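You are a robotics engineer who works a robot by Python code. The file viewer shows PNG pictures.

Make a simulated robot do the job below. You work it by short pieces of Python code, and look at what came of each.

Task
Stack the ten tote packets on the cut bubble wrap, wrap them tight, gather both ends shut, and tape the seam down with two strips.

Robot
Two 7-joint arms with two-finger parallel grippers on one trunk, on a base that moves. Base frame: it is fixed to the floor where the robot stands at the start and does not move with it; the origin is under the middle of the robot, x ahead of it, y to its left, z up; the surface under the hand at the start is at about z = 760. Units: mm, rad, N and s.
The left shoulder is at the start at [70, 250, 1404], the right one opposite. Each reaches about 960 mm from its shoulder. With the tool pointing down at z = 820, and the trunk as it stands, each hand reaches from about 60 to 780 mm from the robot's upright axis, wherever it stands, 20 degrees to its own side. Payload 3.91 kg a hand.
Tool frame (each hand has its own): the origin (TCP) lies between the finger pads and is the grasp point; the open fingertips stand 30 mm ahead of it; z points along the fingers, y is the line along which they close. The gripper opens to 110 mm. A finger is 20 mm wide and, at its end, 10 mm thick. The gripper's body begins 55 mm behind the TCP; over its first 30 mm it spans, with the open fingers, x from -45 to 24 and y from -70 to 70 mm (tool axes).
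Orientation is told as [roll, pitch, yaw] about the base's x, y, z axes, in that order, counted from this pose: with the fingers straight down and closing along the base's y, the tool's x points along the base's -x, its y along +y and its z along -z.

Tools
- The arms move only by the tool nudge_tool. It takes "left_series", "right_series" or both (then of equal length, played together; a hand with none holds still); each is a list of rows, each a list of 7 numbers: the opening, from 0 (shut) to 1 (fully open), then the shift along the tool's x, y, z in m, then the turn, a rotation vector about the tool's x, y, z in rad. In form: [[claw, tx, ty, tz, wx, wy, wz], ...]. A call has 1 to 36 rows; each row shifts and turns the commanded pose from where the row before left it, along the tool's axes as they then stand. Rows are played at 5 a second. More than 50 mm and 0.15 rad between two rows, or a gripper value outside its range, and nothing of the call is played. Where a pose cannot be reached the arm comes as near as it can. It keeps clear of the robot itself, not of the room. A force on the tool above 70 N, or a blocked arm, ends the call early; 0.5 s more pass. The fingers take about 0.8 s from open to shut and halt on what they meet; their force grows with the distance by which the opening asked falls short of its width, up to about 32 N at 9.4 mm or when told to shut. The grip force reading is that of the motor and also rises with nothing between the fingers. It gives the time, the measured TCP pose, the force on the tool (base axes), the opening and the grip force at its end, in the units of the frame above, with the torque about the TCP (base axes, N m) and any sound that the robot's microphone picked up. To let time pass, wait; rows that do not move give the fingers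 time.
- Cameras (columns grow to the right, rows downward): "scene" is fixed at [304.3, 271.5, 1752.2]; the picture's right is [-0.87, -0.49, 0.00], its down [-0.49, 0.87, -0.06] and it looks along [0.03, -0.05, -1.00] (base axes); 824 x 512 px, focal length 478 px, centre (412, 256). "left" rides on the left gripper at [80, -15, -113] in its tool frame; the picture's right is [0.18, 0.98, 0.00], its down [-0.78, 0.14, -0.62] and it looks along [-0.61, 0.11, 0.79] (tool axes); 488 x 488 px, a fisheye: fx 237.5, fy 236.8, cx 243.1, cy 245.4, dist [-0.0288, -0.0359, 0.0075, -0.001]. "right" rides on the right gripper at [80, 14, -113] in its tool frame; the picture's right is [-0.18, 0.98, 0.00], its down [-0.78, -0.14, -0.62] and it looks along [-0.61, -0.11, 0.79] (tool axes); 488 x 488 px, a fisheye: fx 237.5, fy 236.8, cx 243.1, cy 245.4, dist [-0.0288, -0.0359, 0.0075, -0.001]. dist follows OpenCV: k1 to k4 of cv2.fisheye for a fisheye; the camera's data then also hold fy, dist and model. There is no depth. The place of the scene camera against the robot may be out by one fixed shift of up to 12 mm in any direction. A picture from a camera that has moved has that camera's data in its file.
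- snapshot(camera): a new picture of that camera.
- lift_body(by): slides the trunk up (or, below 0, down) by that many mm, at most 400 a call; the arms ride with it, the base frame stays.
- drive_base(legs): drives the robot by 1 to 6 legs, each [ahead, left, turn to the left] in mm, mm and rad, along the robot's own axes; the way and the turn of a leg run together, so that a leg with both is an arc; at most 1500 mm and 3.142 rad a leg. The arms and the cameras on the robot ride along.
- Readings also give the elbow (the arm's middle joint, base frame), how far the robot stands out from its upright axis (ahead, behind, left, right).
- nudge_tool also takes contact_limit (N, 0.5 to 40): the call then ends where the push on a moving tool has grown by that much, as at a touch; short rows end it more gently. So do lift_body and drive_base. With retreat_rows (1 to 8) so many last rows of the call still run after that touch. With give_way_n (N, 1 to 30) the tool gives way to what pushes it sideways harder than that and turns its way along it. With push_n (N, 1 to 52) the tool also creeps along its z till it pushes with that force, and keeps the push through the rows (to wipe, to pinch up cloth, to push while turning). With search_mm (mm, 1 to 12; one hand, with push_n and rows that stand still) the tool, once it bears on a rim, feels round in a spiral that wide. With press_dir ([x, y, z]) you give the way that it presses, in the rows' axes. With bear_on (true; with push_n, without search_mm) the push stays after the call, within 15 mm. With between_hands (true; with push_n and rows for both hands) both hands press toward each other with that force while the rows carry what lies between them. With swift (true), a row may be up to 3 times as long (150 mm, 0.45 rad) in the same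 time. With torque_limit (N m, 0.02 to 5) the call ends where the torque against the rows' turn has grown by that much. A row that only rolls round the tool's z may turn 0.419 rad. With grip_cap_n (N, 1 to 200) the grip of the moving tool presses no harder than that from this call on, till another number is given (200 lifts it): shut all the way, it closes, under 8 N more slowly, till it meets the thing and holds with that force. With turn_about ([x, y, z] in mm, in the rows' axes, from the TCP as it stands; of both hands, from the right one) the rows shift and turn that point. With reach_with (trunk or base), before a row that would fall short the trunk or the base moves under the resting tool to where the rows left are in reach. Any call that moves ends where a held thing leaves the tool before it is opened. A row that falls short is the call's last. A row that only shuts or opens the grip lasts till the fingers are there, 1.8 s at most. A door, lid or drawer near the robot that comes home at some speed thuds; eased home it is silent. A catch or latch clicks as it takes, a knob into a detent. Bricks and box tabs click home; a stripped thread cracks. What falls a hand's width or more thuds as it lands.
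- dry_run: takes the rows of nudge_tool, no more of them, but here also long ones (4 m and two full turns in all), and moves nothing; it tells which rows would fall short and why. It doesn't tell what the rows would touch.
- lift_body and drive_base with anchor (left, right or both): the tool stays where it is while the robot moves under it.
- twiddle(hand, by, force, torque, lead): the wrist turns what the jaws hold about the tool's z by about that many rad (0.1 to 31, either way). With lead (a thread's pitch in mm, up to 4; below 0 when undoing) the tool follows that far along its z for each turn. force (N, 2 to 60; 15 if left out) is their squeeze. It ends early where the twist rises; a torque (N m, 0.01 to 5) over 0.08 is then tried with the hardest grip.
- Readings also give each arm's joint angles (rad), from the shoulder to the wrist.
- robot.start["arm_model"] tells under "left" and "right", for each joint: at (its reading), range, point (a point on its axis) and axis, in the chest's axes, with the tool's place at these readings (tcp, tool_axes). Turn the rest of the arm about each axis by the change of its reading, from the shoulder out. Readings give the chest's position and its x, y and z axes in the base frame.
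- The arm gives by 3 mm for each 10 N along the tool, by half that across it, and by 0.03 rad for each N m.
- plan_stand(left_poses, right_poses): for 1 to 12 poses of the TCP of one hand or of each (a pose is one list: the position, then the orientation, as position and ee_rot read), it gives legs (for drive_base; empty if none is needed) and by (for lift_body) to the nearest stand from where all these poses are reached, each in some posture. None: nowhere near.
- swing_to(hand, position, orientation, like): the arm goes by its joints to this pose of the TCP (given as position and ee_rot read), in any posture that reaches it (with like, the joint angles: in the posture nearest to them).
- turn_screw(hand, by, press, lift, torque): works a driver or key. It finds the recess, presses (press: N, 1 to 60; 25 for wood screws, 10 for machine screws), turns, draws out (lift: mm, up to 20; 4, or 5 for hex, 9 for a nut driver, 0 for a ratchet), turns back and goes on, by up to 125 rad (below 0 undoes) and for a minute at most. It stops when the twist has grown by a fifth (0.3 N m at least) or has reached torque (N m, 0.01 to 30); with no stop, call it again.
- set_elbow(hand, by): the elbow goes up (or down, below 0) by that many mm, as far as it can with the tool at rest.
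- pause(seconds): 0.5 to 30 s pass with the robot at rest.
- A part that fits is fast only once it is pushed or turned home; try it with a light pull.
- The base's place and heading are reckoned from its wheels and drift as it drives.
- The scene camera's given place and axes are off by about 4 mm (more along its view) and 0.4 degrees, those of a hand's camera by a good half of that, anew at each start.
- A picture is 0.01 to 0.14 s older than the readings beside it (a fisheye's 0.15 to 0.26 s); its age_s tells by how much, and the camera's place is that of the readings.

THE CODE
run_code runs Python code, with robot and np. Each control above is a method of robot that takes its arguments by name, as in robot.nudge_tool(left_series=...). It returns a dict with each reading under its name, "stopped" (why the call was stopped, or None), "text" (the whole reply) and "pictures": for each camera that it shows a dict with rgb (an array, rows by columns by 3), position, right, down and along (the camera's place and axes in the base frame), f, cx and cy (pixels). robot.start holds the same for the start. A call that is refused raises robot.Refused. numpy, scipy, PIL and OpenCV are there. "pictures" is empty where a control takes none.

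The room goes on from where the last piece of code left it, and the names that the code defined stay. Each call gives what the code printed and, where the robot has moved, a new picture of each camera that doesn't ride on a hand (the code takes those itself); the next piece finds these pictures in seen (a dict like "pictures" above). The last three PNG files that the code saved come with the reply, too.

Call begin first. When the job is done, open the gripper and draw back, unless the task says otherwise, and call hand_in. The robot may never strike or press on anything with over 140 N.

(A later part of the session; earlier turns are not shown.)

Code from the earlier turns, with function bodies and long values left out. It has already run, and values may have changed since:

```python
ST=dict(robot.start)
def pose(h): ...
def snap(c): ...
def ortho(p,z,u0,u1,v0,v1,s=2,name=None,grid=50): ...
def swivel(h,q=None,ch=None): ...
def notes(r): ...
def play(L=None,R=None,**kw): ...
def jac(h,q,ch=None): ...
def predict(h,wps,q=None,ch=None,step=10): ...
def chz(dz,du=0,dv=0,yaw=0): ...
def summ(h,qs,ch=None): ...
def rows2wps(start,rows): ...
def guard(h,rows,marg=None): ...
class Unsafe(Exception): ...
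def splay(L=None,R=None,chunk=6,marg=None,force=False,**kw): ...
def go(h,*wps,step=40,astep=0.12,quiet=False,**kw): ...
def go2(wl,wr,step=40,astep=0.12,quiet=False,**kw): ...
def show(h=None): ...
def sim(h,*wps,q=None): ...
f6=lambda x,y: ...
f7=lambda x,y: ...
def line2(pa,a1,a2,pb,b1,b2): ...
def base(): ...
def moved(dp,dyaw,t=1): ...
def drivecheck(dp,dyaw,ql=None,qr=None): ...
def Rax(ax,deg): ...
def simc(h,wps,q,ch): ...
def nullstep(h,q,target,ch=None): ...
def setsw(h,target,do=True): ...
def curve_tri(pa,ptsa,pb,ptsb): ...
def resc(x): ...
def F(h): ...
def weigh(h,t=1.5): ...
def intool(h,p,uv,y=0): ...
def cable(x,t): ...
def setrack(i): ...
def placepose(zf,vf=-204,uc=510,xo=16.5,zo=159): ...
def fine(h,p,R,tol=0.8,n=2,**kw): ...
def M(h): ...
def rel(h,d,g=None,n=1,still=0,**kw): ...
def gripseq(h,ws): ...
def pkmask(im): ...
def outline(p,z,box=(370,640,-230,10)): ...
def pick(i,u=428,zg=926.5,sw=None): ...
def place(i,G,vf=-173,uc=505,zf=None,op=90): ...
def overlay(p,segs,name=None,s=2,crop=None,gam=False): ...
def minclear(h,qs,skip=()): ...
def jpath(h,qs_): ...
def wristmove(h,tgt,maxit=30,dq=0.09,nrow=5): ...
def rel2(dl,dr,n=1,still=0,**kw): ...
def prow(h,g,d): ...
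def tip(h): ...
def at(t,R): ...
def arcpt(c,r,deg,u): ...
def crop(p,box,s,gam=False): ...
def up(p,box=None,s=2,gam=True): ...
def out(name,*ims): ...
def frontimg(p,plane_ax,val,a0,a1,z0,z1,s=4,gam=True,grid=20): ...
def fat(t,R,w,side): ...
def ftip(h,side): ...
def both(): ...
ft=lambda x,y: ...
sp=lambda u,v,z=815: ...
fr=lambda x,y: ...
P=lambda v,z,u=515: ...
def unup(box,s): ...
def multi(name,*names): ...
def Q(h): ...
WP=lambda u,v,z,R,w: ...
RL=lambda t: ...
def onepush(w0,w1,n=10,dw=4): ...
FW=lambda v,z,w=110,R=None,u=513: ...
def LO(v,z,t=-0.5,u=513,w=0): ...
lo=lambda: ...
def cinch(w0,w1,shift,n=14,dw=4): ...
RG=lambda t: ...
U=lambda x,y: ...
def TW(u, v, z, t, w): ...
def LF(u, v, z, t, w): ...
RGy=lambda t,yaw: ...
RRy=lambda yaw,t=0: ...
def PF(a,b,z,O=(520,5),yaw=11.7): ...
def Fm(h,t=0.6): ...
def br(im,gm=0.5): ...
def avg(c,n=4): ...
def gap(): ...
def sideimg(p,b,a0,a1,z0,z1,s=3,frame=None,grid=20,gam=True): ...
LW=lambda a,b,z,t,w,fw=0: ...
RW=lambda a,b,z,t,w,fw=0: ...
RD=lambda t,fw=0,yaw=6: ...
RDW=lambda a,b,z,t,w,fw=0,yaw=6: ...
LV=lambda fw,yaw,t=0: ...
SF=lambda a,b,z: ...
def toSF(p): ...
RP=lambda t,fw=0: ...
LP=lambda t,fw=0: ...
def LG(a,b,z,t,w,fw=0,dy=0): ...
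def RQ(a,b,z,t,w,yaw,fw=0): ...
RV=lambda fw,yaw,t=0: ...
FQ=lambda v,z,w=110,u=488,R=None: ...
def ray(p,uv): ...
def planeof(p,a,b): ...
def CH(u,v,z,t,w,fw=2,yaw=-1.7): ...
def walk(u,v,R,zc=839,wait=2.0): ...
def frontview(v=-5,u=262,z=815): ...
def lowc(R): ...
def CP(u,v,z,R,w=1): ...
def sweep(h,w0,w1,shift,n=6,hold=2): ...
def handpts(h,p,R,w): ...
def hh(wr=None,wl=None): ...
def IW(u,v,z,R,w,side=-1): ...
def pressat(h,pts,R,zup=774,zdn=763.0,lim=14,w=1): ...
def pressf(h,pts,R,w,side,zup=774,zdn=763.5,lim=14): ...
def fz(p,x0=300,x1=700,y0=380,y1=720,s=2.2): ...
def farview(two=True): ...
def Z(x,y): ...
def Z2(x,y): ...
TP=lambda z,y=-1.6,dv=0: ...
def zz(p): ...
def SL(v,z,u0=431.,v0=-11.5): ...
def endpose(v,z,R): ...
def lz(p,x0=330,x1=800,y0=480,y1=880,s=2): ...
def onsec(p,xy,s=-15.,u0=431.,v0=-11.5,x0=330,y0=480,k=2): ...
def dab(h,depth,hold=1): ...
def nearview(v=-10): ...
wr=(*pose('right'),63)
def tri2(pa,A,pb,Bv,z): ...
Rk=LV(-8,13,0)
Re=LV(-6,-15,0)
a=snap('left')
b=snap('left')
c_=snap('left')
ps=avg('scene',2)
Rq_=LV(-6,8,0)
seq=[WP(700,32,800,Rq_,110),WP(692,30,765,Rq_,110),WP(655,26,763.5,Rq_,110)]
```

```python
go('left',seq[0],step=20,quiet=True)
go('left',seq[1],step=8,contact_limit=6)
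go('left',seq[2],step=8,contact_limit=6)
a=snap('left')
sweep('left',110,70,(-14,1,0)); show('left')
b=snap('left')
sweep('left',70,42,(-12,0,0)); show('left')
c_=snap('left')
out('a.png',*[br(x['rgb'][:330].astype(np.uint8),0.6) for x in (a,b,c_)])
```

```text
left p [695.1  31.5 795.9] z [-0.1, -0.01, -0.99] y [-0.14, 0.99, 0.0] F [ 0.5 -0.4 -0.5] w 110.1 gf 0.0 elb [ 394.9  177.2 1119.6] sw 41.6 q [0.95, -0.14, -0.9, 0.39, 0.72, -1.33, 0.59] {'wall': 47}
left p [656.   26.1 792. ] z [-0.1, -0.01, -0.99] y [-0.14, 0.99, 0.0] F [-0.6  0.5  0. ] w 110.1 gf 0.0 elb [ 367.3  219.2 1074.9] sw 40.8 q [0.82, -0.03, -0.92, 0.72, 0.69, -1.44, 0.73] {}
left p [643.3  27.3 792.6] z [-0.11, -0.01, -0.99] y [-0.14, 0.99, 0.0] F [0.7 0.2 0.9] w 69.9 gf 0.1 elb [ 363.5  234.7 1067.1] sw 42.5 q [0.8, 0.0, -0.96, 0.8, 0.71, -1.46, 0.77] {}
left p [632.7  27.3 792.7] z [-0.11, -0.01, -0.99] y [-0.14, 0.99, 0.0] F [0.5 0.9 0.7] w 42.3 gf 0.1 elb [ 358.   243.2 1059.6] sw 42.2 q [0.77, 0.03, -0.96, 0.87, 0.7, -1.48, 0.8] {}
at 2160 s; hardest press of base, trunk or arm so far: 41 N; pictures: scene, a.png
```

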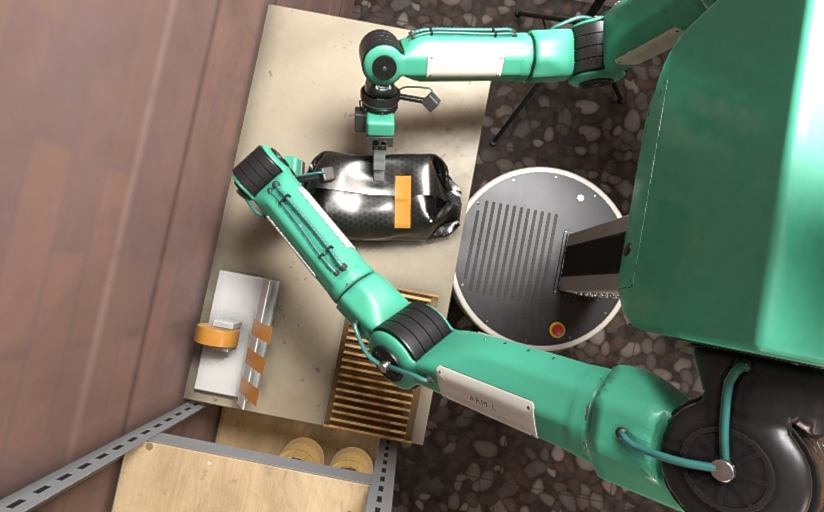

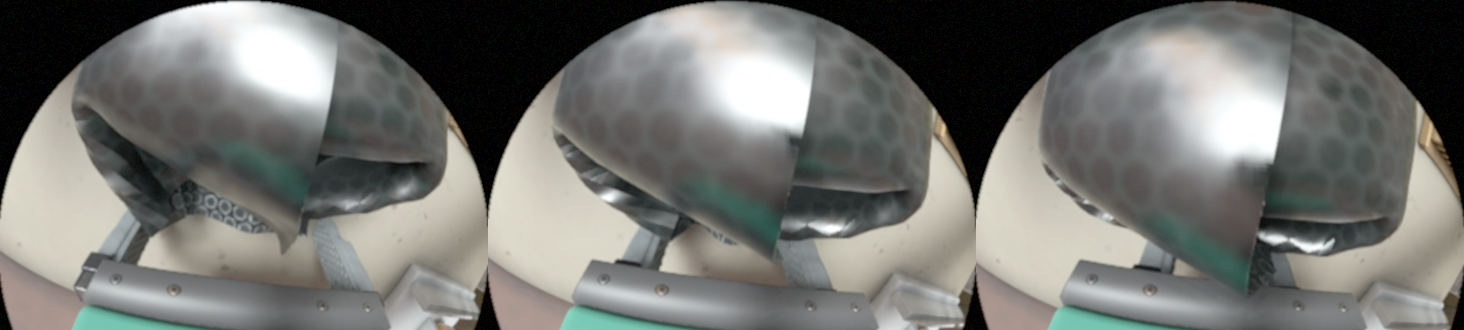

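```python
gripseq('left',[20,0,0,0,0]); show('left')
a=snap('left')
gripseq('left',[30,50,70,85]); 
b=snap('left')
rel('left',(55,6,3),n=5)
go('left',WP(695,33,830,Rq_,110),step=20,quiet=True)
fa=farview()
ps=avg('scene',2)
out('b.png',br(ortho(ps,830,280,700,-150,160,2),0.6))
out('c.png',*[br(x['rgb'][:330].astype(np.uint8),0.6) for x in (a,b)])
```

```text
left p [632.8  27.3 792.3] z [-0.11, -0.01, -0.99] y [-0.14, 0.99, 0.0] F [0.2 0.3 0. ] w 4.6 gf 22.9 elb [ 357.5  246.6 1057.7] sw 42.2 q [0.77, 0.03, -0.96, 0.87, 0.7, -1.48, 0.8] {}
at 2179 s; hardest press of base, trunk or arm so far: 41 N; pictures: scene, a.png, b.png, c.png
```

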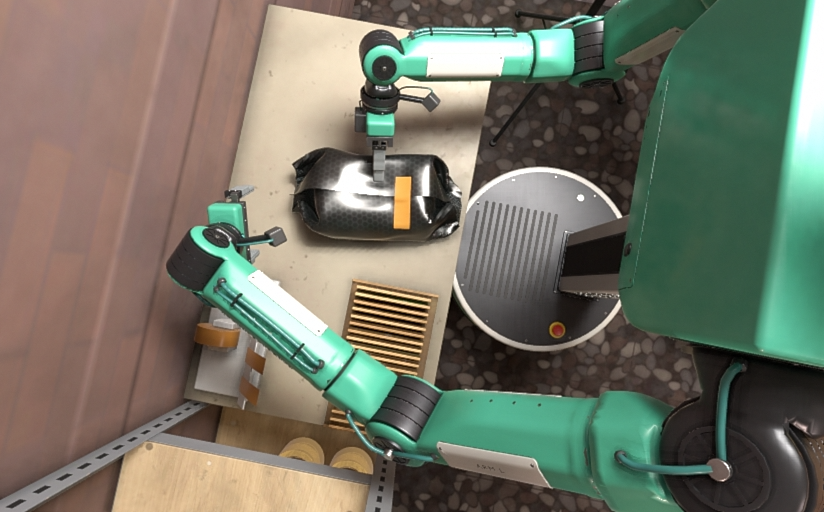

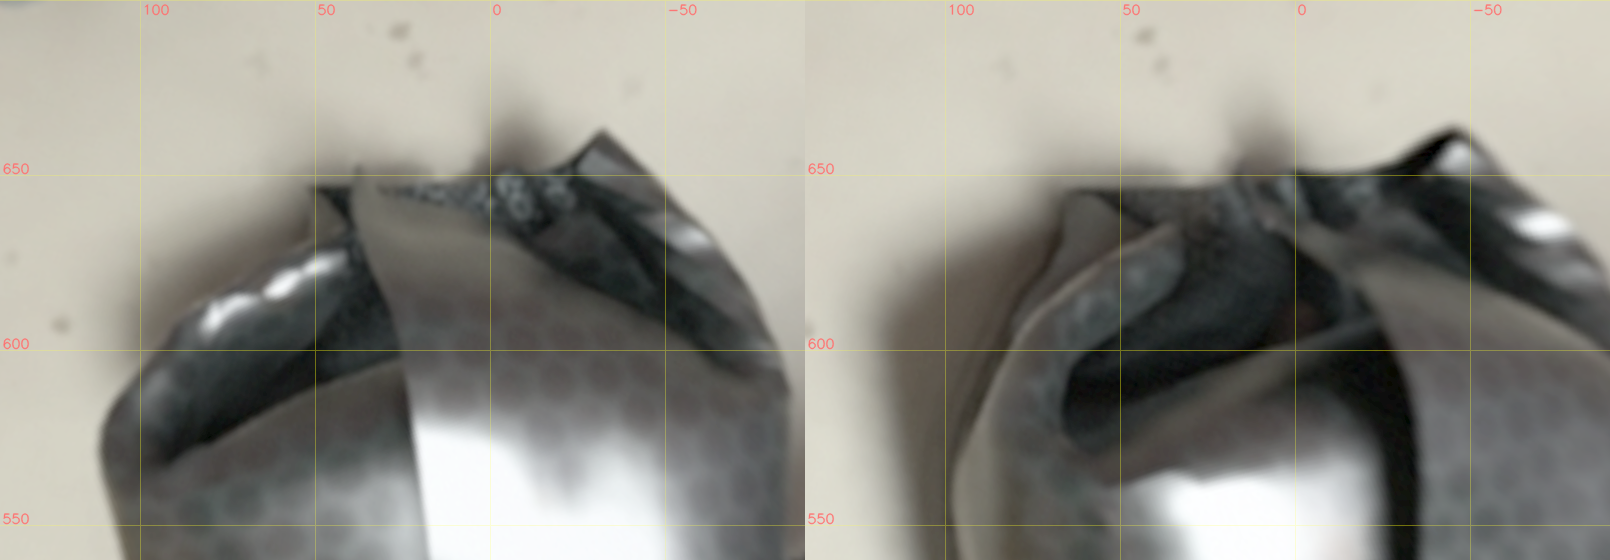

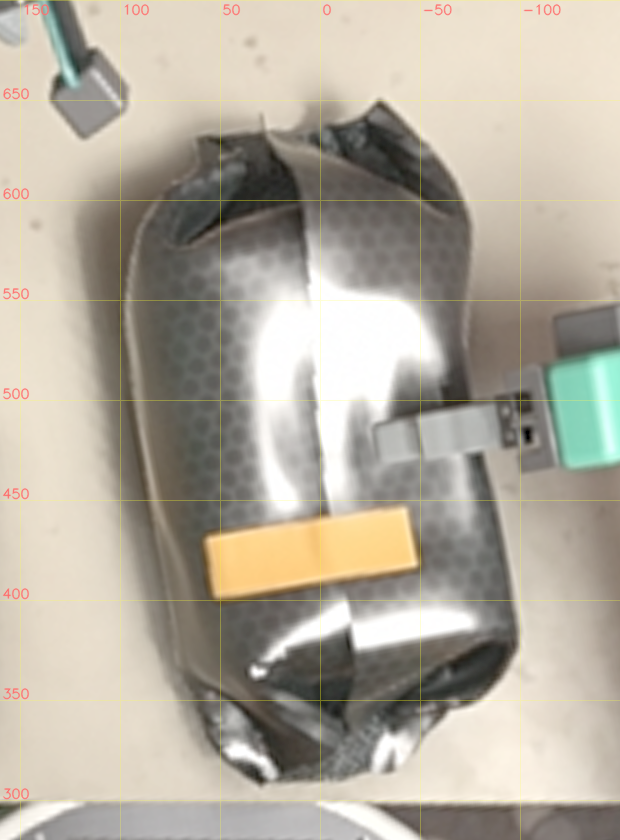

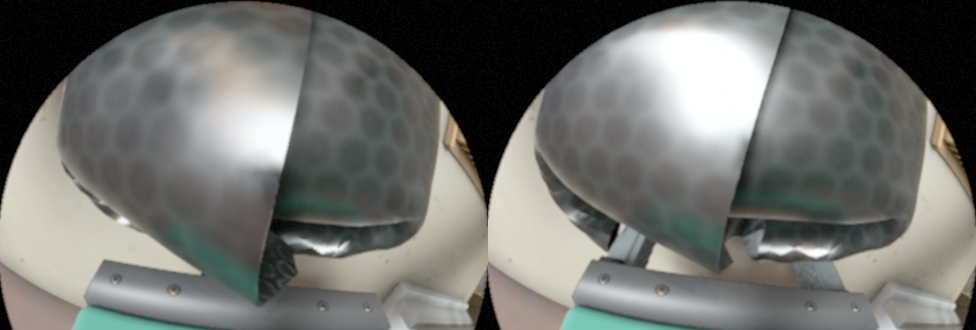

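```python
print(ftip('right',1),ftip('right',-1),ST['right_width'])
for nm in ('Rj','Rj0','Rj1','Rj2','Rj3','Rj4'):
    Rx=globals()[nm]; print(nm,np.round(Rx[:,2],2),np.round(Rx[:,1],2))
SL2=lambda v,z,u0=535.,v0=9.: np.array([u0-(v-v0)*0.194,v,z])
for uu in (495,505):
  for t_ in (42,50):
    Rs3=RV(6,11,t_); w_=74 if t_==42 else 72
    wr3=IW(uu,-16,842,Rs3,w_,1)
    low=wr3[0]+30*Rs3[:,2]-w_/2*Rs3[:,1]
    res_=[hh(wr3,WP(*SL2(9+dv_,z_),LV(fw_,11,tt),0)) for dv_,z_,tt,fw_ in [(28,887,0,4),(3,873,10,4),(3,873,20,4),(-15,870,25,4),(-15,845,25,4),(-30,847,38,4),(-40,845,38,4)]]
    print(uu,t_,np.round(low),res_)
```

```text
[481.1 -27.1 843. ] [494.6 -72.3 800.9] 63.3
Rj [ 0.1 -0.1 -1. ] [-0.2  1.  -0.2]
Rj0 [ 0.2 -0.  -1. ] [-0.2  1.  -0.1]
Rj1 [ 0.1 -0.1 -1. ] [-0.2  1.  -0.1]
Rj2 [ 0.1 -0.4 -0.9] [-0.1  0.9 -0.4]
Rj3 [ 0.2 -0.6 -0.8] [-0.1  0.8 -0.6]
Rj4 [ 0.1 -0.4 -0.9] [-0.2  0.9 -0.4]
495 42 [511. -69. 793.] [33, 24, 31, 27, 19, 25, 21]
495 50 [509. -60. 787.] [47, 30, 32, 28, 24, 25, 25]
505 42 [521. -69. 793.] [35, 23, 24, 18, 15, 15, 15]
505 50 [519. -60. 787.] [45, 23, 25, 18, 15, 15, 15]
at 2179 s; hardest press of base, trunk or arm so far: 41 N; pictures: none, as the robot has not moved
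```

```python
Rs3=RV(6,11,42)
f0=F('right')
w3_=IW(496,-15,843,Rs3,75,1)
pre=(w3_[0]+np.array([2,-10,10]),Rs3,75)
sim('right',pre,w3_)
rel('right',(1,-6,6),g=70,n=2)
go('right',pre,step=8,quiet=True)
go('right',(w3_[0]+np.array([0,0,9]),Rs3,75),step=3,quiet=True); print(F('right'))
go('right',w3_,step=3,quiet=True); print(F('right'),f0)
print(ftip('right',1),ftip('right',-1))
wr=(*pose('right'),75)
b=avg('left',2); ps=avg('scene',2)
out('a.png',br(ortho(b,840,460,700,-110,140,3.5),0.6),br(ortho(ps,830,280,700,-150,160,2),0.6))
show('right')
```

```text
right {'soft': 63, 'soft2': 91} lim [1.28, 0.5, 2.29, 0.88, 1.98, 0.44, 2.91] q [0.18, 0.1, -0.27, 1.56, 0.86, -1.54, 0.08] elb [ 158.9 -286.6  951.1] 10.2
[0.2 0.2 0.7]
[-0.2 -0.8  0.3] [ 0.6 -0.3  0. ]
[496.  -13.8 845.3] [512.  -67.7 795.1]
right p [505.3 -61.  842.3] z [-0.05, 0.67, -0.74] y [-0.21, 0.72, 0.67] F [-0.2 -0.8  0.3] w 75.4 gf 0.0 elb [ 158.  -285.4  950.3] sw 10.6 q [0.17, 0.11, -0.27, 1.58, 0.87, -1.53, 0.08] {'soft': 69}
at 2183 s; hardest press of base, trunk or arm so far: 41 N; pictures: scene, a.png
```

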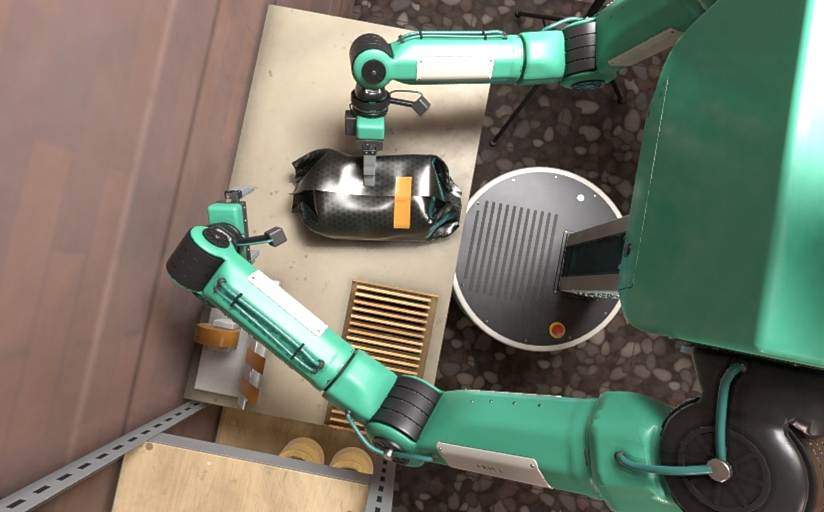

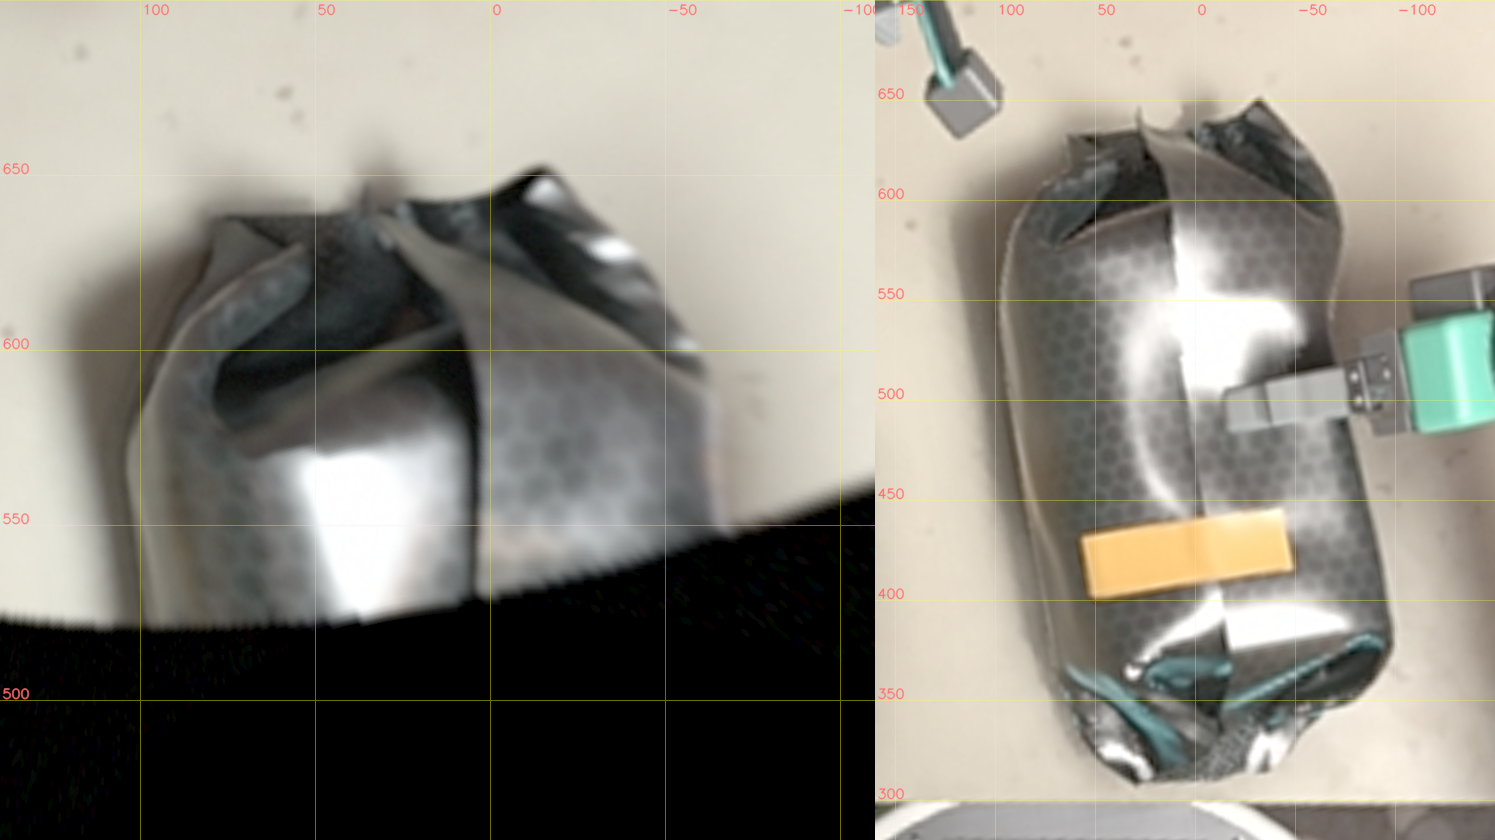

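```python
rel('right',(0,0,-2.5),n=2,still=2); print(ftip('right',1),F('right'))
wr=(*pose('right'),75)
for Re_ in (LV(-6,-15,0),LV(-8,-20,0),LV(-6,-15,10),LV(-8,-22,8)):
    seq=[WP(675,10,875,LV(-3,0,0),0),WP(662,-40,855,Re_,0),WP(652,-70,838,Re_,0),WP(648,-68,798,Re_,0),WP(643,-22,793,Re_,0),WP(638,2,790,Re_,0),WP(638,4,778,Re_,0),WP(622,-20,765,Re_,0)]
    print([hh(wr,w) for w in seq]); sim('left',*seq)
```

```text
[496.8 -14.9 841.8] [-0.3 -0.2 -0.9]
[89, 60, 33, 25, 30, 44, 45, 17]
left {'post1': 68, 'board': 104, 'wall': 72, 'tape': 47} lim [1.89, 0.17, 1.51, 0.49, 1.94, 0.39, 2.29] q [0.82, -0.07, -1.06, 0.77, 0.73, -1.45, 0.46] elb [ 368.7  203.8 1077. ] 45.0
[89, 69, 40, 31, 38, 52, 54, 25]
left {'post1': 68, 'board': 104, 'wall': 67, 'tape': 47} lim [1.89, 0.13, 1.5, 0.38, 1.94, 0.39, 2.29] q [0.85, -0.1, -1.07, 0.7, 0.75, -1.46, 0.36] elb [ 373.3  193.3 1084.4] 45.8
[89, 79, 48, 36, 50, 67, 68, 43]
left {'post1': 68, 'board': 104, 'wall': 66, 'table': 119, 'tape': 47} lim [1.89, 0.24, 1.6, 0.56, 1.94, 0.39, 2.29] q [0.79, -0.02, -0.96, 0.8, 0.83, -1.41, 0.37] elb [ 362.3  222.8 1067.5] 41.5
[89, 83, 56, 42, 57, 65, 68, 46]
left {'post1': 68, 'board': 104, 'wall': 56, 'table': 119, 'tape': 47} lim [1.89, 0.17, 1.57, 0.41, 1.94, 0.39, 2.29] q [0.83, -0.07, -1.0, 0.71, 0.83, -1.44, 0.25] elb [ 371.6  205.4 1080.1] 43.3
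at 2184 s; hardest press of base, trunk or arm so far: 41 N; pictures: scene
```

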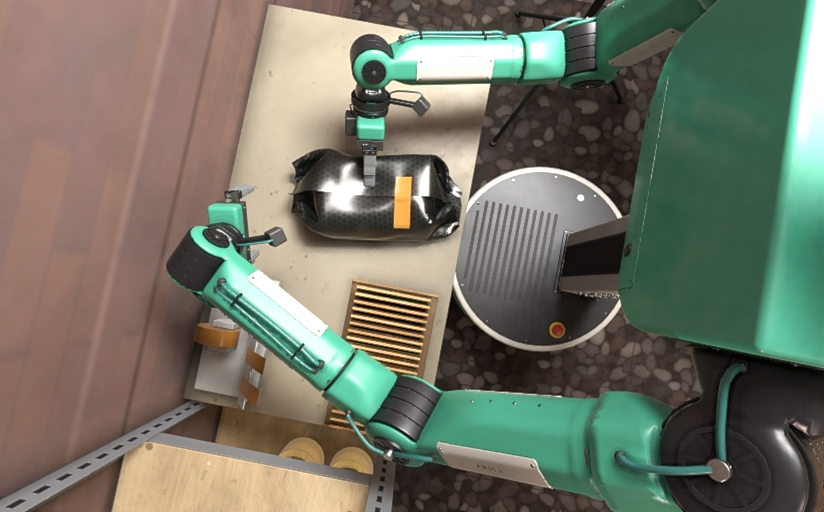

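```python
Re=LV(-6,-15,10)
seq=[WP(675,10,875,LV(-3,0,0),0),WP(662,-40,855,Re,0),WP(650,-72,838,Re,0),WP(645,-70,795,Re,0),WP(640,-25,790,Re,0),WP(640,2,786,Re,0),WP(640,10,776,Re,0)]
go('left',*seq[:3],step=25,quiet=True)
go('left',seq[3],step=10,quiet=True,contact_limit=6)
go('left',seq[4],step=7,quiet=True)
a=snap('left')
go('left',*seq[5:],step=5)
b=snap('left')
pressat('left',[(641,10),(643,-4),(626,-14)],Re,zup=774,zdn=764,lim=11,w=0)
c_=snap('left')
out('a.png',*[br(x['rgb'][:330].astype(np.uint8),0.6) for x in (a,b,c_)])
```

```text
left p [643.7  13.5 806.2] z [-0.14, -0.14, -0.98] y [0.24, 0.96, -0.17] F [ 0.9 -0.3  0.4] w 0.0 gf 17.7 elb [ 366.4  244.9 1071.6] sw 42.7 q [0.8, 0.02, -0.94, 0.83, 0.84, -1.44, 0.34] {}
[642.    7.7 767.5] [-0.9 -0.3  7.9]
[644.1  -4.  765.3] [-1.   0.   6.2]
[625.7 -15.5 767.8] [0.7 1.  7.5]
at 2200 s; hardest press of base, trunk or arm so far: 41 N; pictures: scene, a.png
```

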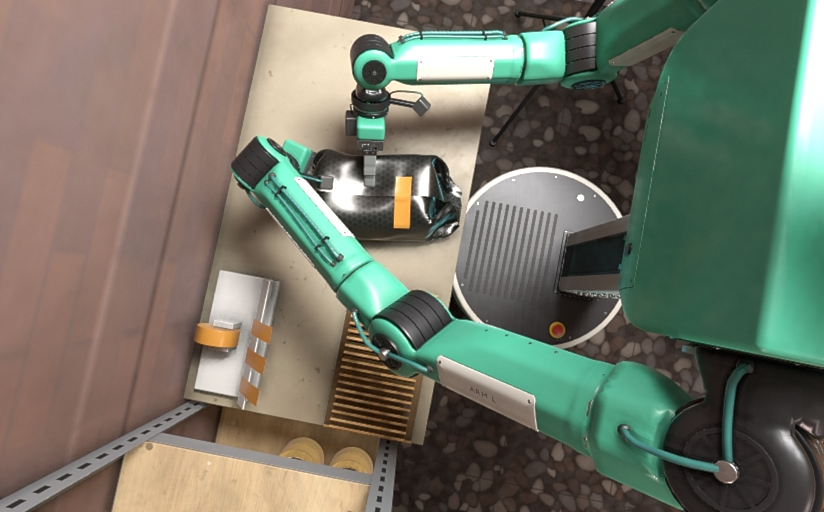

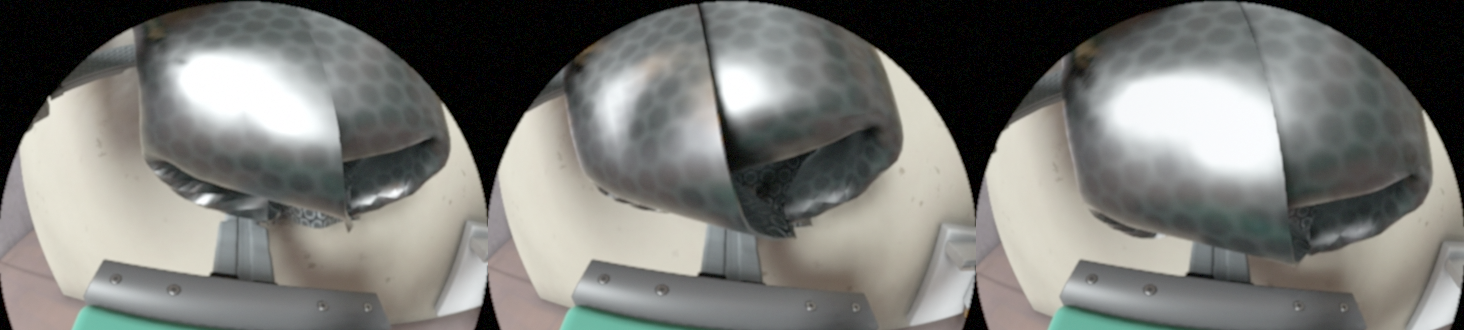

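```python
go('left',WP(626,-15,772,Re,0),WP(662,-12,774,Re,0),WP(690,-5,790,Re,0),WP(690,10,850,LV(-3,0,0),0),step=12,quiet=True)
fa=farview()
ps=avg('scene',2)
out('b.png',br(ortho(ps,830,280,700,-150,160,2),0.6))
```

```text
at 2206 s; hardest press of base, trunk or arm so far: 41 N; pictures: scene, a.png, b.png
```

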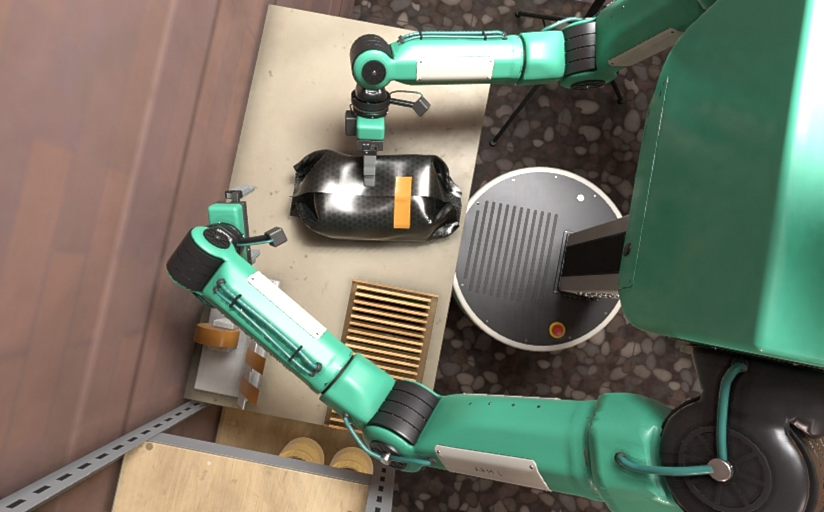

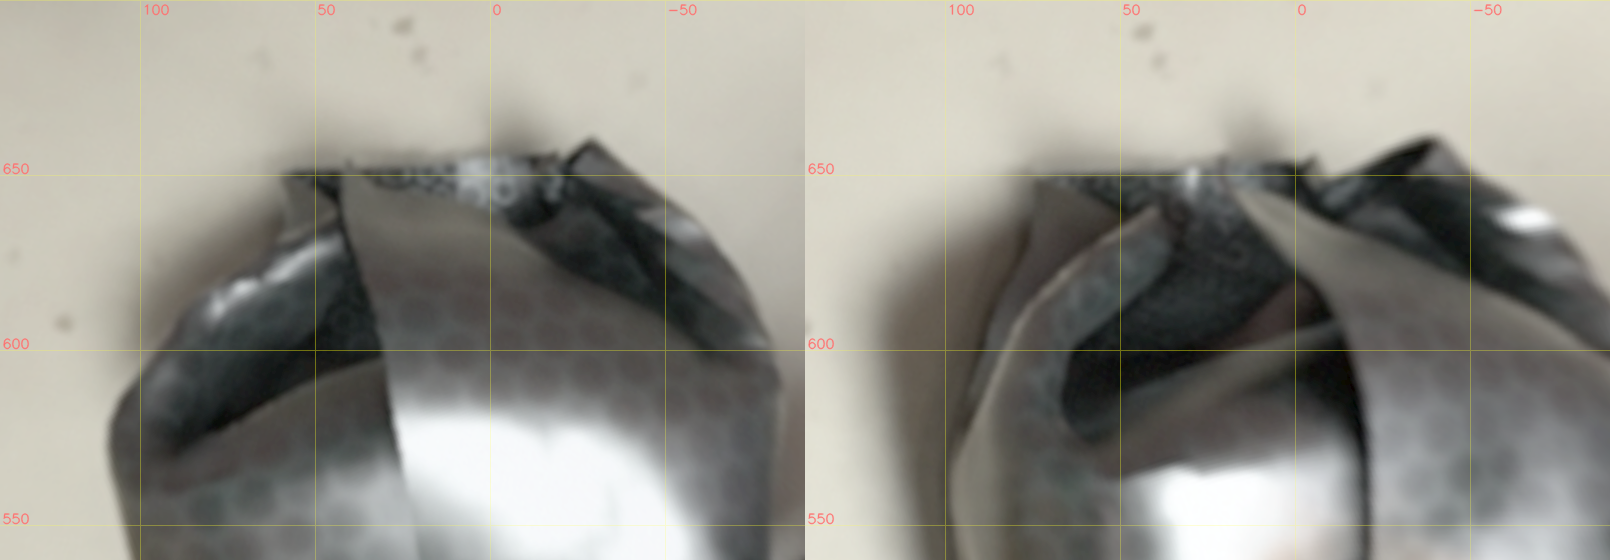

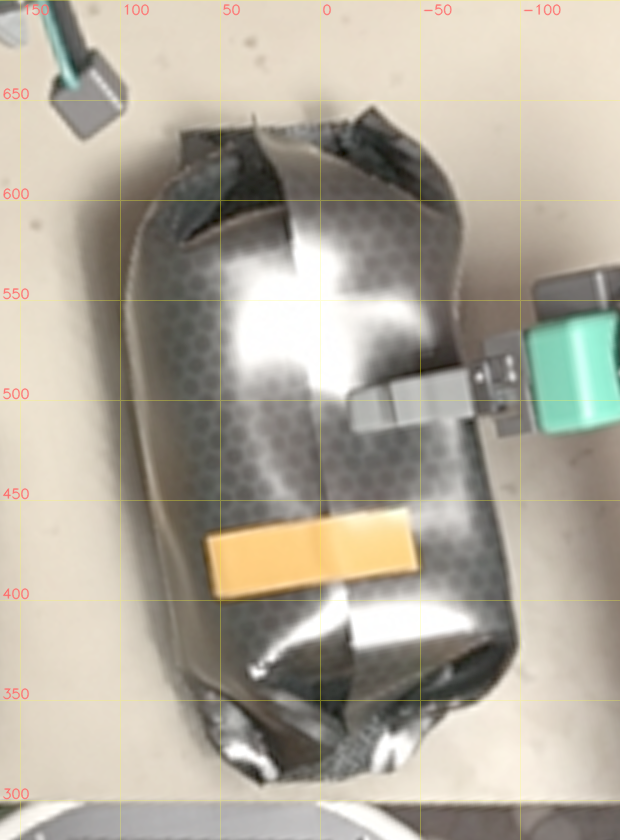

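```python
for Rv_,t_ in ((LV(0,-80,0),(705,-10,790)),(LV(0,-90,8),(700,-10,790)),(LV(-15,-70,5),(700,-10,790)),(LV(-25,-50,0),(690,0,790)),(LV(-25,-20,0),(700,20,790)),(LV(0,70,0),(700,60,790))):
    w=WP(*t_,Rv_,0)
    cam=w[0]+Rv_@np.array([80,-15,-113])
    print(np.round(cam),hh(wr,w)); sim('left',WP(695,20,860,LV(0,-20 if Rv_[0,1]>0 else 20,0),0),w)
```

```text
[676.  66. 933.] 97
left {'post1': 63, 'board': 103, 'wall': 30, 'tape': 48} lim [1.9, 0.25, 1.39, 0.41, 1.9, 0.5, 2.19] q [1.0, -0.15, -1.18, 0.44, 0.91, -1.26, -0.81] elb [ 406.3  169.2 1136.5] 56.2
[705.  70. 934.] 103
left {'post1': 63, 'board': 103, 'wall': 24, 'tape': 48} lim [1.73, -0.21, 1.42, -0.66, 1.81, 0.5, 1.54] q [1.06, -0.26, -1.12, 0.17, 0.96, -1.31, -1.14] elb [ 408.4  126.9 1162.1] 54.5
[684.  27. 950.] 104
left {'post1': 63, 'board': 103, 'wall': 30, 'tape': 48} lim [1.64, -0.53, 1.39, -1.26, 1.9, 0.38, 1.81] q [1.33, -0.93, -1.09, -1.23, 0.88, -0.94, -1.2] elb [ 290.   -84.7 1295.3] -119.4
[671.  -0. 953.] 99
left {'post1': 63, 'board': 103, 'wall': 31, 'tape': 48} lim [1.69, -0.43, 1.36, -1.02, 1.9, 0.02, 2.3] q [0.86, 0.12, -1.2, 1.16, 0.69, -1.99, 0.01] elb [ 377.6  277.5 1085.2] 54.9
[684.  10. 953.] 141
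left {'post1': 63, 'board': 103, 'wall': 13, 'tape': 48} lim [1.79, 0.04, 1.5, -0.14, 1.56, 0.25, 2.32] q [1.04, 0.17, -0.59, 1.07, 1.3, -1.76, 0.26] elb [ 421.   304.8 1155.1] 33.7
[687. -20. 933.] 120
left {'post1': 63, 'board': 103, 'wall': 35, 'tape': 48} lim [1.9, 0.39, 1.63, 0.68, 1.9, 0.47, 1.27] q [0.84, -0.02, -0.8, 0.72, 0.56, -1.41, 1.73] elb [ 377.9  227.5 1084.6] 36.2
at 2206 s; hardest press of base, trunk or arm so far: 41 N; pictures: none, as the robot has not moved
```

```python
Rk=LV(-8,13,6)
seq=[WP(660,40,885,Rk,0),WP(628,22,868,Rk,0),WP(625,22,826,Rk,0),WP(611,23,802,Rk,0),WP(603,25,786,Rk,0),WP(601,27,778,Rk,0)]
print([hh(wr,w) for w in seq]); sim('left',*seq)
if min(hh(wr,w) for w in seq)>=14:
    go('left',*seq[:2],step=25,quiet=True)
    go('left',seq[2],step=8,contact_limit=8,quiet=True)
    a=snap('left')
    go('left',*seq[3:],step=5,contact_limit=8)
    b=snap('left'); c_=snap('right')
    out('a.png',*[br(x['rgb'].astype(np.uint8),0.6) for x in (a,b,c_)])
```

```text
[119, 83, 57, 37, 31, 33]
left {'post1': 63, 'board': 103, 'wall': 75, 'tape': 48} lim [1.85, 0.52, 1.63, 1.04, 1.9, 0.36, 2.04] q [0.7, 0.13, -0.93, 1.08, 0.79, -1.48, 0.92] elb [ 337.   283.7 1043.8] 42.1
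left p [605.4  31.4 809.1] z [-0.12, -0.14, -0.98] y [-0.24, 0.97, -0.11] F [ 0.  -0.5  0.7] w 0.0 gf 22.2 elb [ 338.   284.9 1043.1] sw 41.6 q [0.7, 0.13, -0.92, 1.1, 0.79, -1.49, 0.92] {}
at 2213 s; hardest press of base, trunk or arm so far: 41 N; pictures: scene, a.png
```

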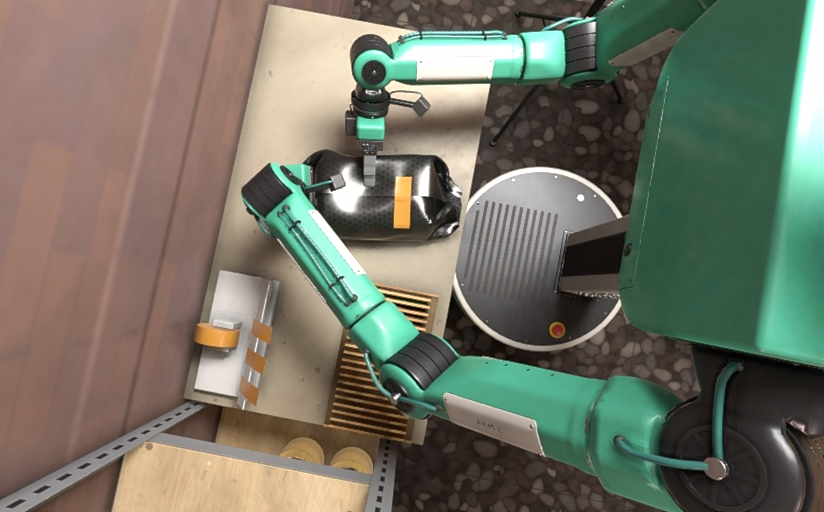

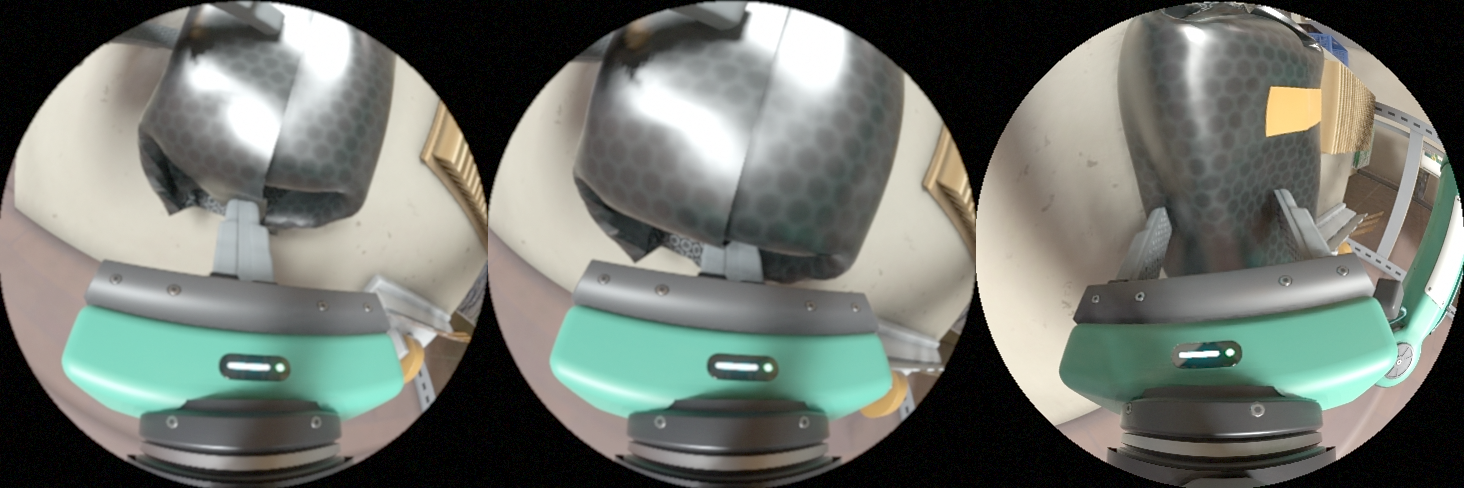

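```python
go('left',WP(602,16,778,Rk,0),WP(622,12,783,Rk,0),WP(650,12,800,Rk,0),WP(675,15,850,Rk,0),step=8,quiet=True)
fa=farview()
ps=avg('scene',2)
out('b.png',br(ortho(ps,830,280,700,-150,160,2),0.6))
```

```text
at 2220 s; hardest press of base, trunk or arm so far: 41 N; pictures: scene, a.png, b.png
```

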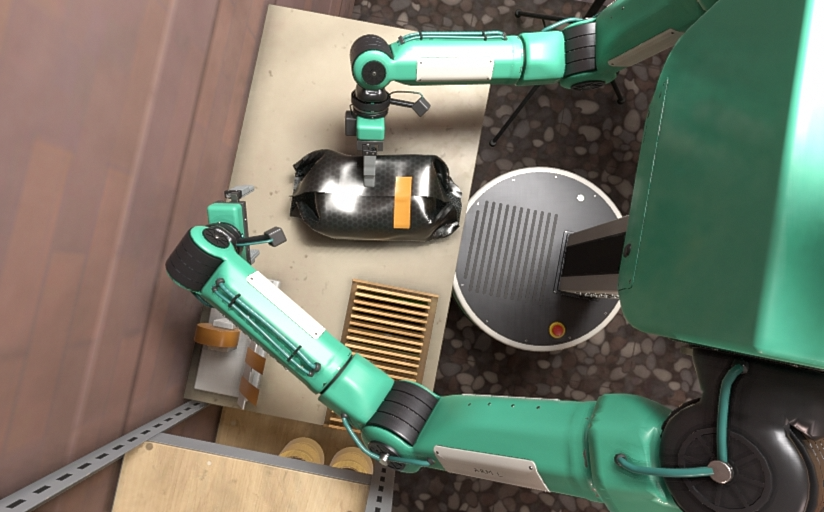

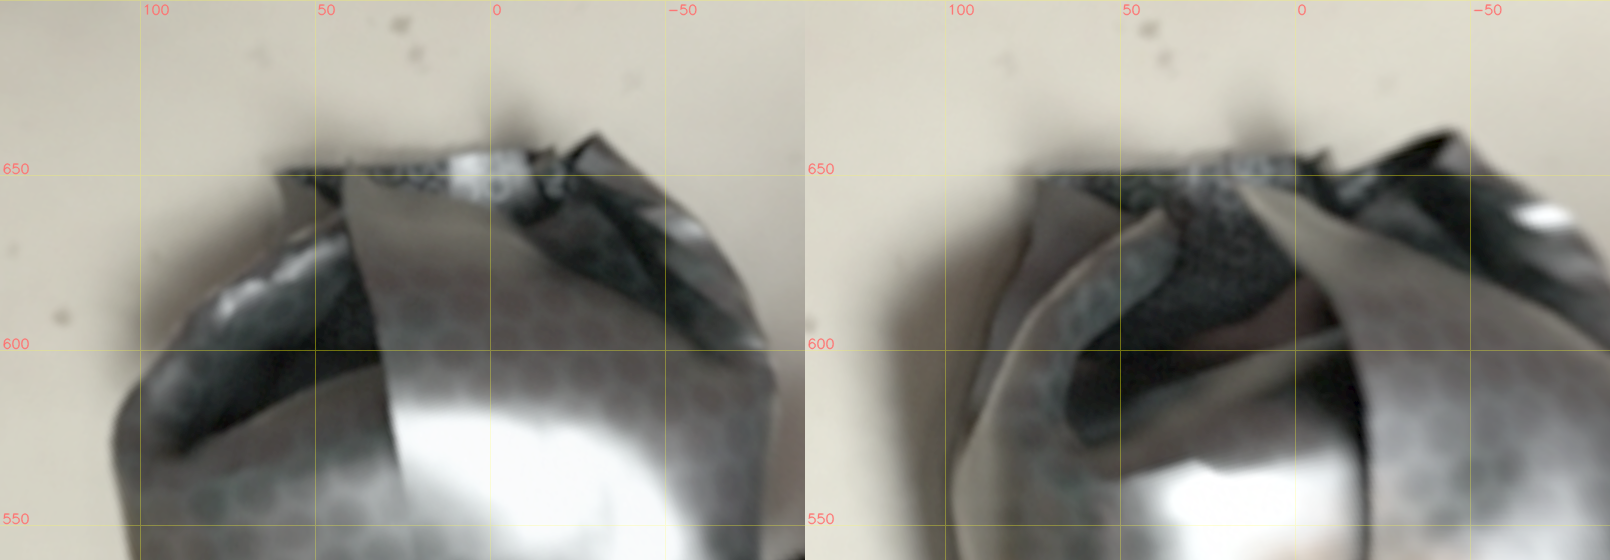

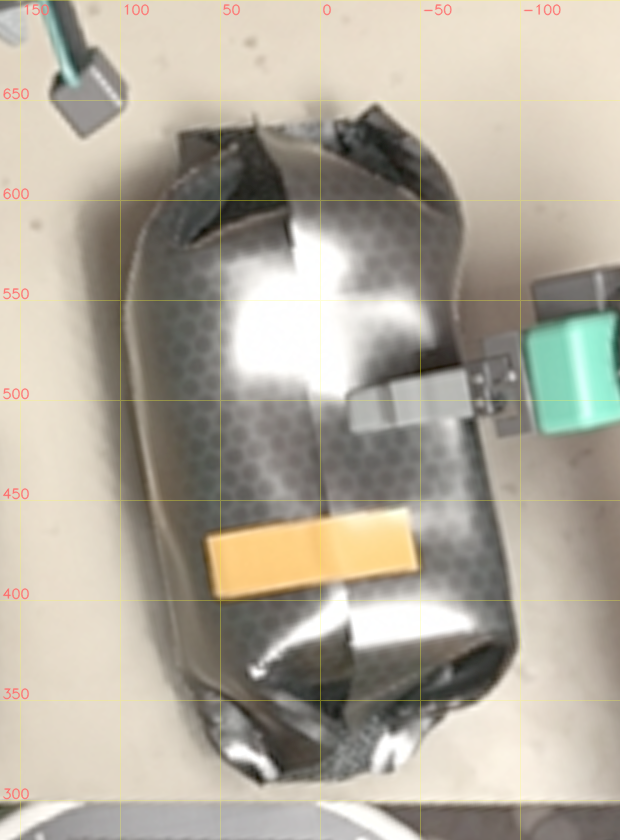

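```python
print(pose('left'),swivel('left'))
wl=(*pose('left'),110)
for Rr_ in (RV(0,25,0),RV(-5,25,0),RV(0,15,0),RV(0,60,0),RV(0,75,0)):
    seq=[(pose('right')[0]+np.array([3,-40,45]),Rs3,75),WP(560,-90,900,RV(3,15,20),70),WP(615,-58,870,Rr_,70),WP(615,-58,775,Rr_,70)]
    print([hh(w,wl) for w in seq]); sim('right',*seq)
```

```text
(array([688.8, 112.5, 903.2]), array([[-1. , -0.2,  0.1],
       [-0.2,  0.9, -0.4],
       [-0. , -0.4, -0.9]])) 42.5
[197, 151, 78, 71]
right {'soft': 63, 'soft2': 92, 'cable': 103} lim [1.32, 0.46, 1.86, 0.85, 1.93, 0.19, 2.72] q [0.59, 0.05, -0.71, 1.12, 0.41, -1.56, 0.16] elb [ 304.9 -259.5 1015.9] 27.4
[197, 151, 68, 59]
right {'soft': 63, 'soft2': 92, 'cable': 103} lim [1.32, 0.42, 1.85, 0.85, 1.93, 0.16, 2.72] q [0.64, 0.02, -0.72, 1.03, 0.43, -1.62, 0.15] elb [ 320.5 -246.9 1027.7] 27.9
[197, 151, 68, 67]
right {'soft': 63, 'soft2': 92, 'cable': 105} lim [1.32, 0.44, 1.9, 0.85, 1.93, 0.19, 2.65] q [0.57, 0.04, -0.67, 1.12, 0.37, -1.57, 0.31] elb [ 300.5 -253.  1012.7] 24.8
[197, 151, 89, 76]
right {'soft': 63, 'soft2': 92, 'cable': 96} lim [1.32, 0.51, 1.73, 0.85, 1.93, 0.19, 2.62] q [0.64, 0.11, -0.84, 1.12, 0.53, -1.53, -0.38] elb [ 319.6 -279.1 1028.3] 35.8
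[197, 151, 85, 73]
right {'wall': 120, 'soft': 63, 'soft2': 92, 'cable': 92} lim [1.32, 0.51, 1.67, 0.85, 1.93, 0.19, 2.39] q [0.66, 0.13, -0.89, 1.12, 0.57, -1.51, -0.61] elb [ 325.6 -286.  1033.8] 39.0
at 2220 s; hardest press of base, trunk or arm so far: 41 N; pictures: none, as the robot has not moved
```

```python
rel('right',(1,-5,8),n=2)
go('right',(pose('right')[0]+np.array([3,-30,35]),Rs3,75),WP(570,-95,895,RV(3,25,20),70),step=20,quiet=True)
w=WP(665,-70,850,RV(0,60,12),70)
print(hh(w,wl)); sim('right',w)
go('right',w,step=25)
ra=avg('right',2)
w=WP(690,-60,830,RV(0,85,25),70)
print(hh(w,wl)); sim('right',w)
go('right',w,step=25)
rb=avg('right',2); lb=avg('left',2)
print(ra['position'],rb['position'])
out('a.png',*[br(x['rgb'].astype(np.uint8),0.6) for x in (ra,rb,lb)])
```

```text
77
right {'wall': 52, 'soft': 71, 'soft2': 93, 'cable': 89} lim [1.63, 0.46, 1.85, 0.89, 2.12, 0.17, 2.47] q [0.83, 0.06, -0.71, 0.92, 0.72, -1.69, -0.53] elb [ 375.7 -262.7 1078.2] 33.6
right p [670.  -73.6 880. ] z [-0.18, 0.11, -0.98] y [-0.84, 0.49, 0.21] F [-0.6 -0.1  0.5] w 70.3 gf 0.0 elb [ 370.6 -265.5 1075.8] sw 33.6 q [0.82, 0.07, -0.71, 0.94, 0.72, -1.7, -0.52] {'wall': 54, 'soft': 73}
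59
right {'wall': 1, 'soft': 73, 'soft2': 94} lim [1.82, 0.19, 1.76, 0.01, 2.06, 0.04, 1.86] q [0.8, 0.12, -0.8, 1.03, 0.76, -1.96, -0.88] elb [ 367.6 -282.5 1069.5] 38.6
Traceback (most recent call last):
  File "code473", line 9, in <module>
    go('right',w,step=25)
    ~~^^^^^^^^^^^^^^^^^^^
  File "code17", line 39, in go
    r=splay(L=rows,**kw) if h=='left' else splay(R=rows,**kw)
                                           ~~~~~^^^^^^^^^^^^^
  File "code17", line 32, in splay
    if bad: raise Unsafe(f'{h} at row {i}/{n}: {bad}')
            ^^^^^^^^^^^^^^^^^^^^^^^^^^^^^^^^^^^^^^^^^^
Unsafe: right at row 0/5: {'wall': -1, 'soft': -82, 'pole': -117, 'soft2': 16, 'cable': -17, 'lim': [1.83, 0.2, -0.24, 0.04, -1.36, 0.31, 1.81]}
at 2224 s; hardest press of base, trunk or arm so far: 41 N; pictures: scene
```

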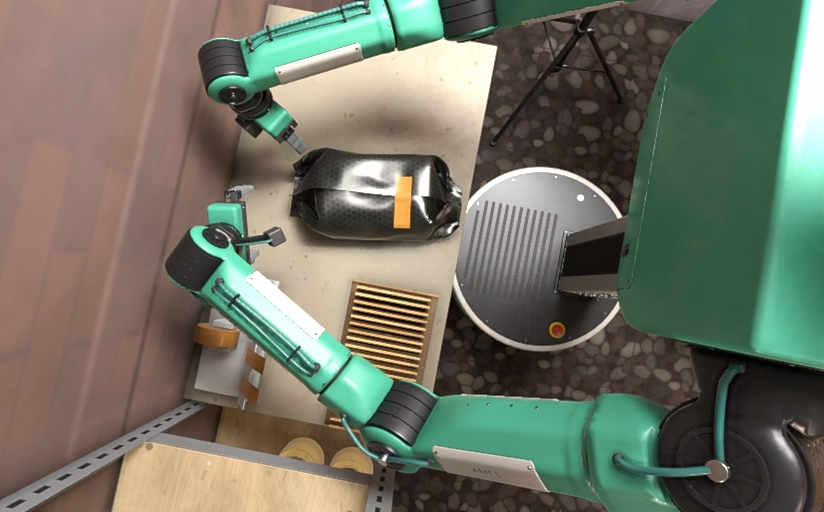

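```python
w=WP(665,-95,800,RV(5,75,10),70)
print(hh(w,wl)); sim('right',w)
lb=avg('left',2)
print(ra['position'],lb['position'])
out('a.png',*[br(x['rgb'].astype(np.uint8),0.6) for x in (ra,lb)])
out('b.png',br(ortho(ra,800,540,700,-110,120,3.5),0.6),br(ortho(lb,800,540,700,-110,120,3.5),0.6))
```

```text
98
right {'wall': 54, 'soft': 73, 'soft2': 94, 'cable': 116} lim [1.94, 0.47, 1.82, 0.84, 2.11, 0.31, 2.15] q [0.79, 0.11, -0.75, 0.88, 0.75, -1.55, -0.86] elb [ 365.3 -279.9 1066.7] 37.0
[ 640.  -148.2  993.9] [ 604.   127.6 1013.8]
at 2224 s; hardest press of base, trunk or arm so far: 41 N; pictures: a.png, b.png
```

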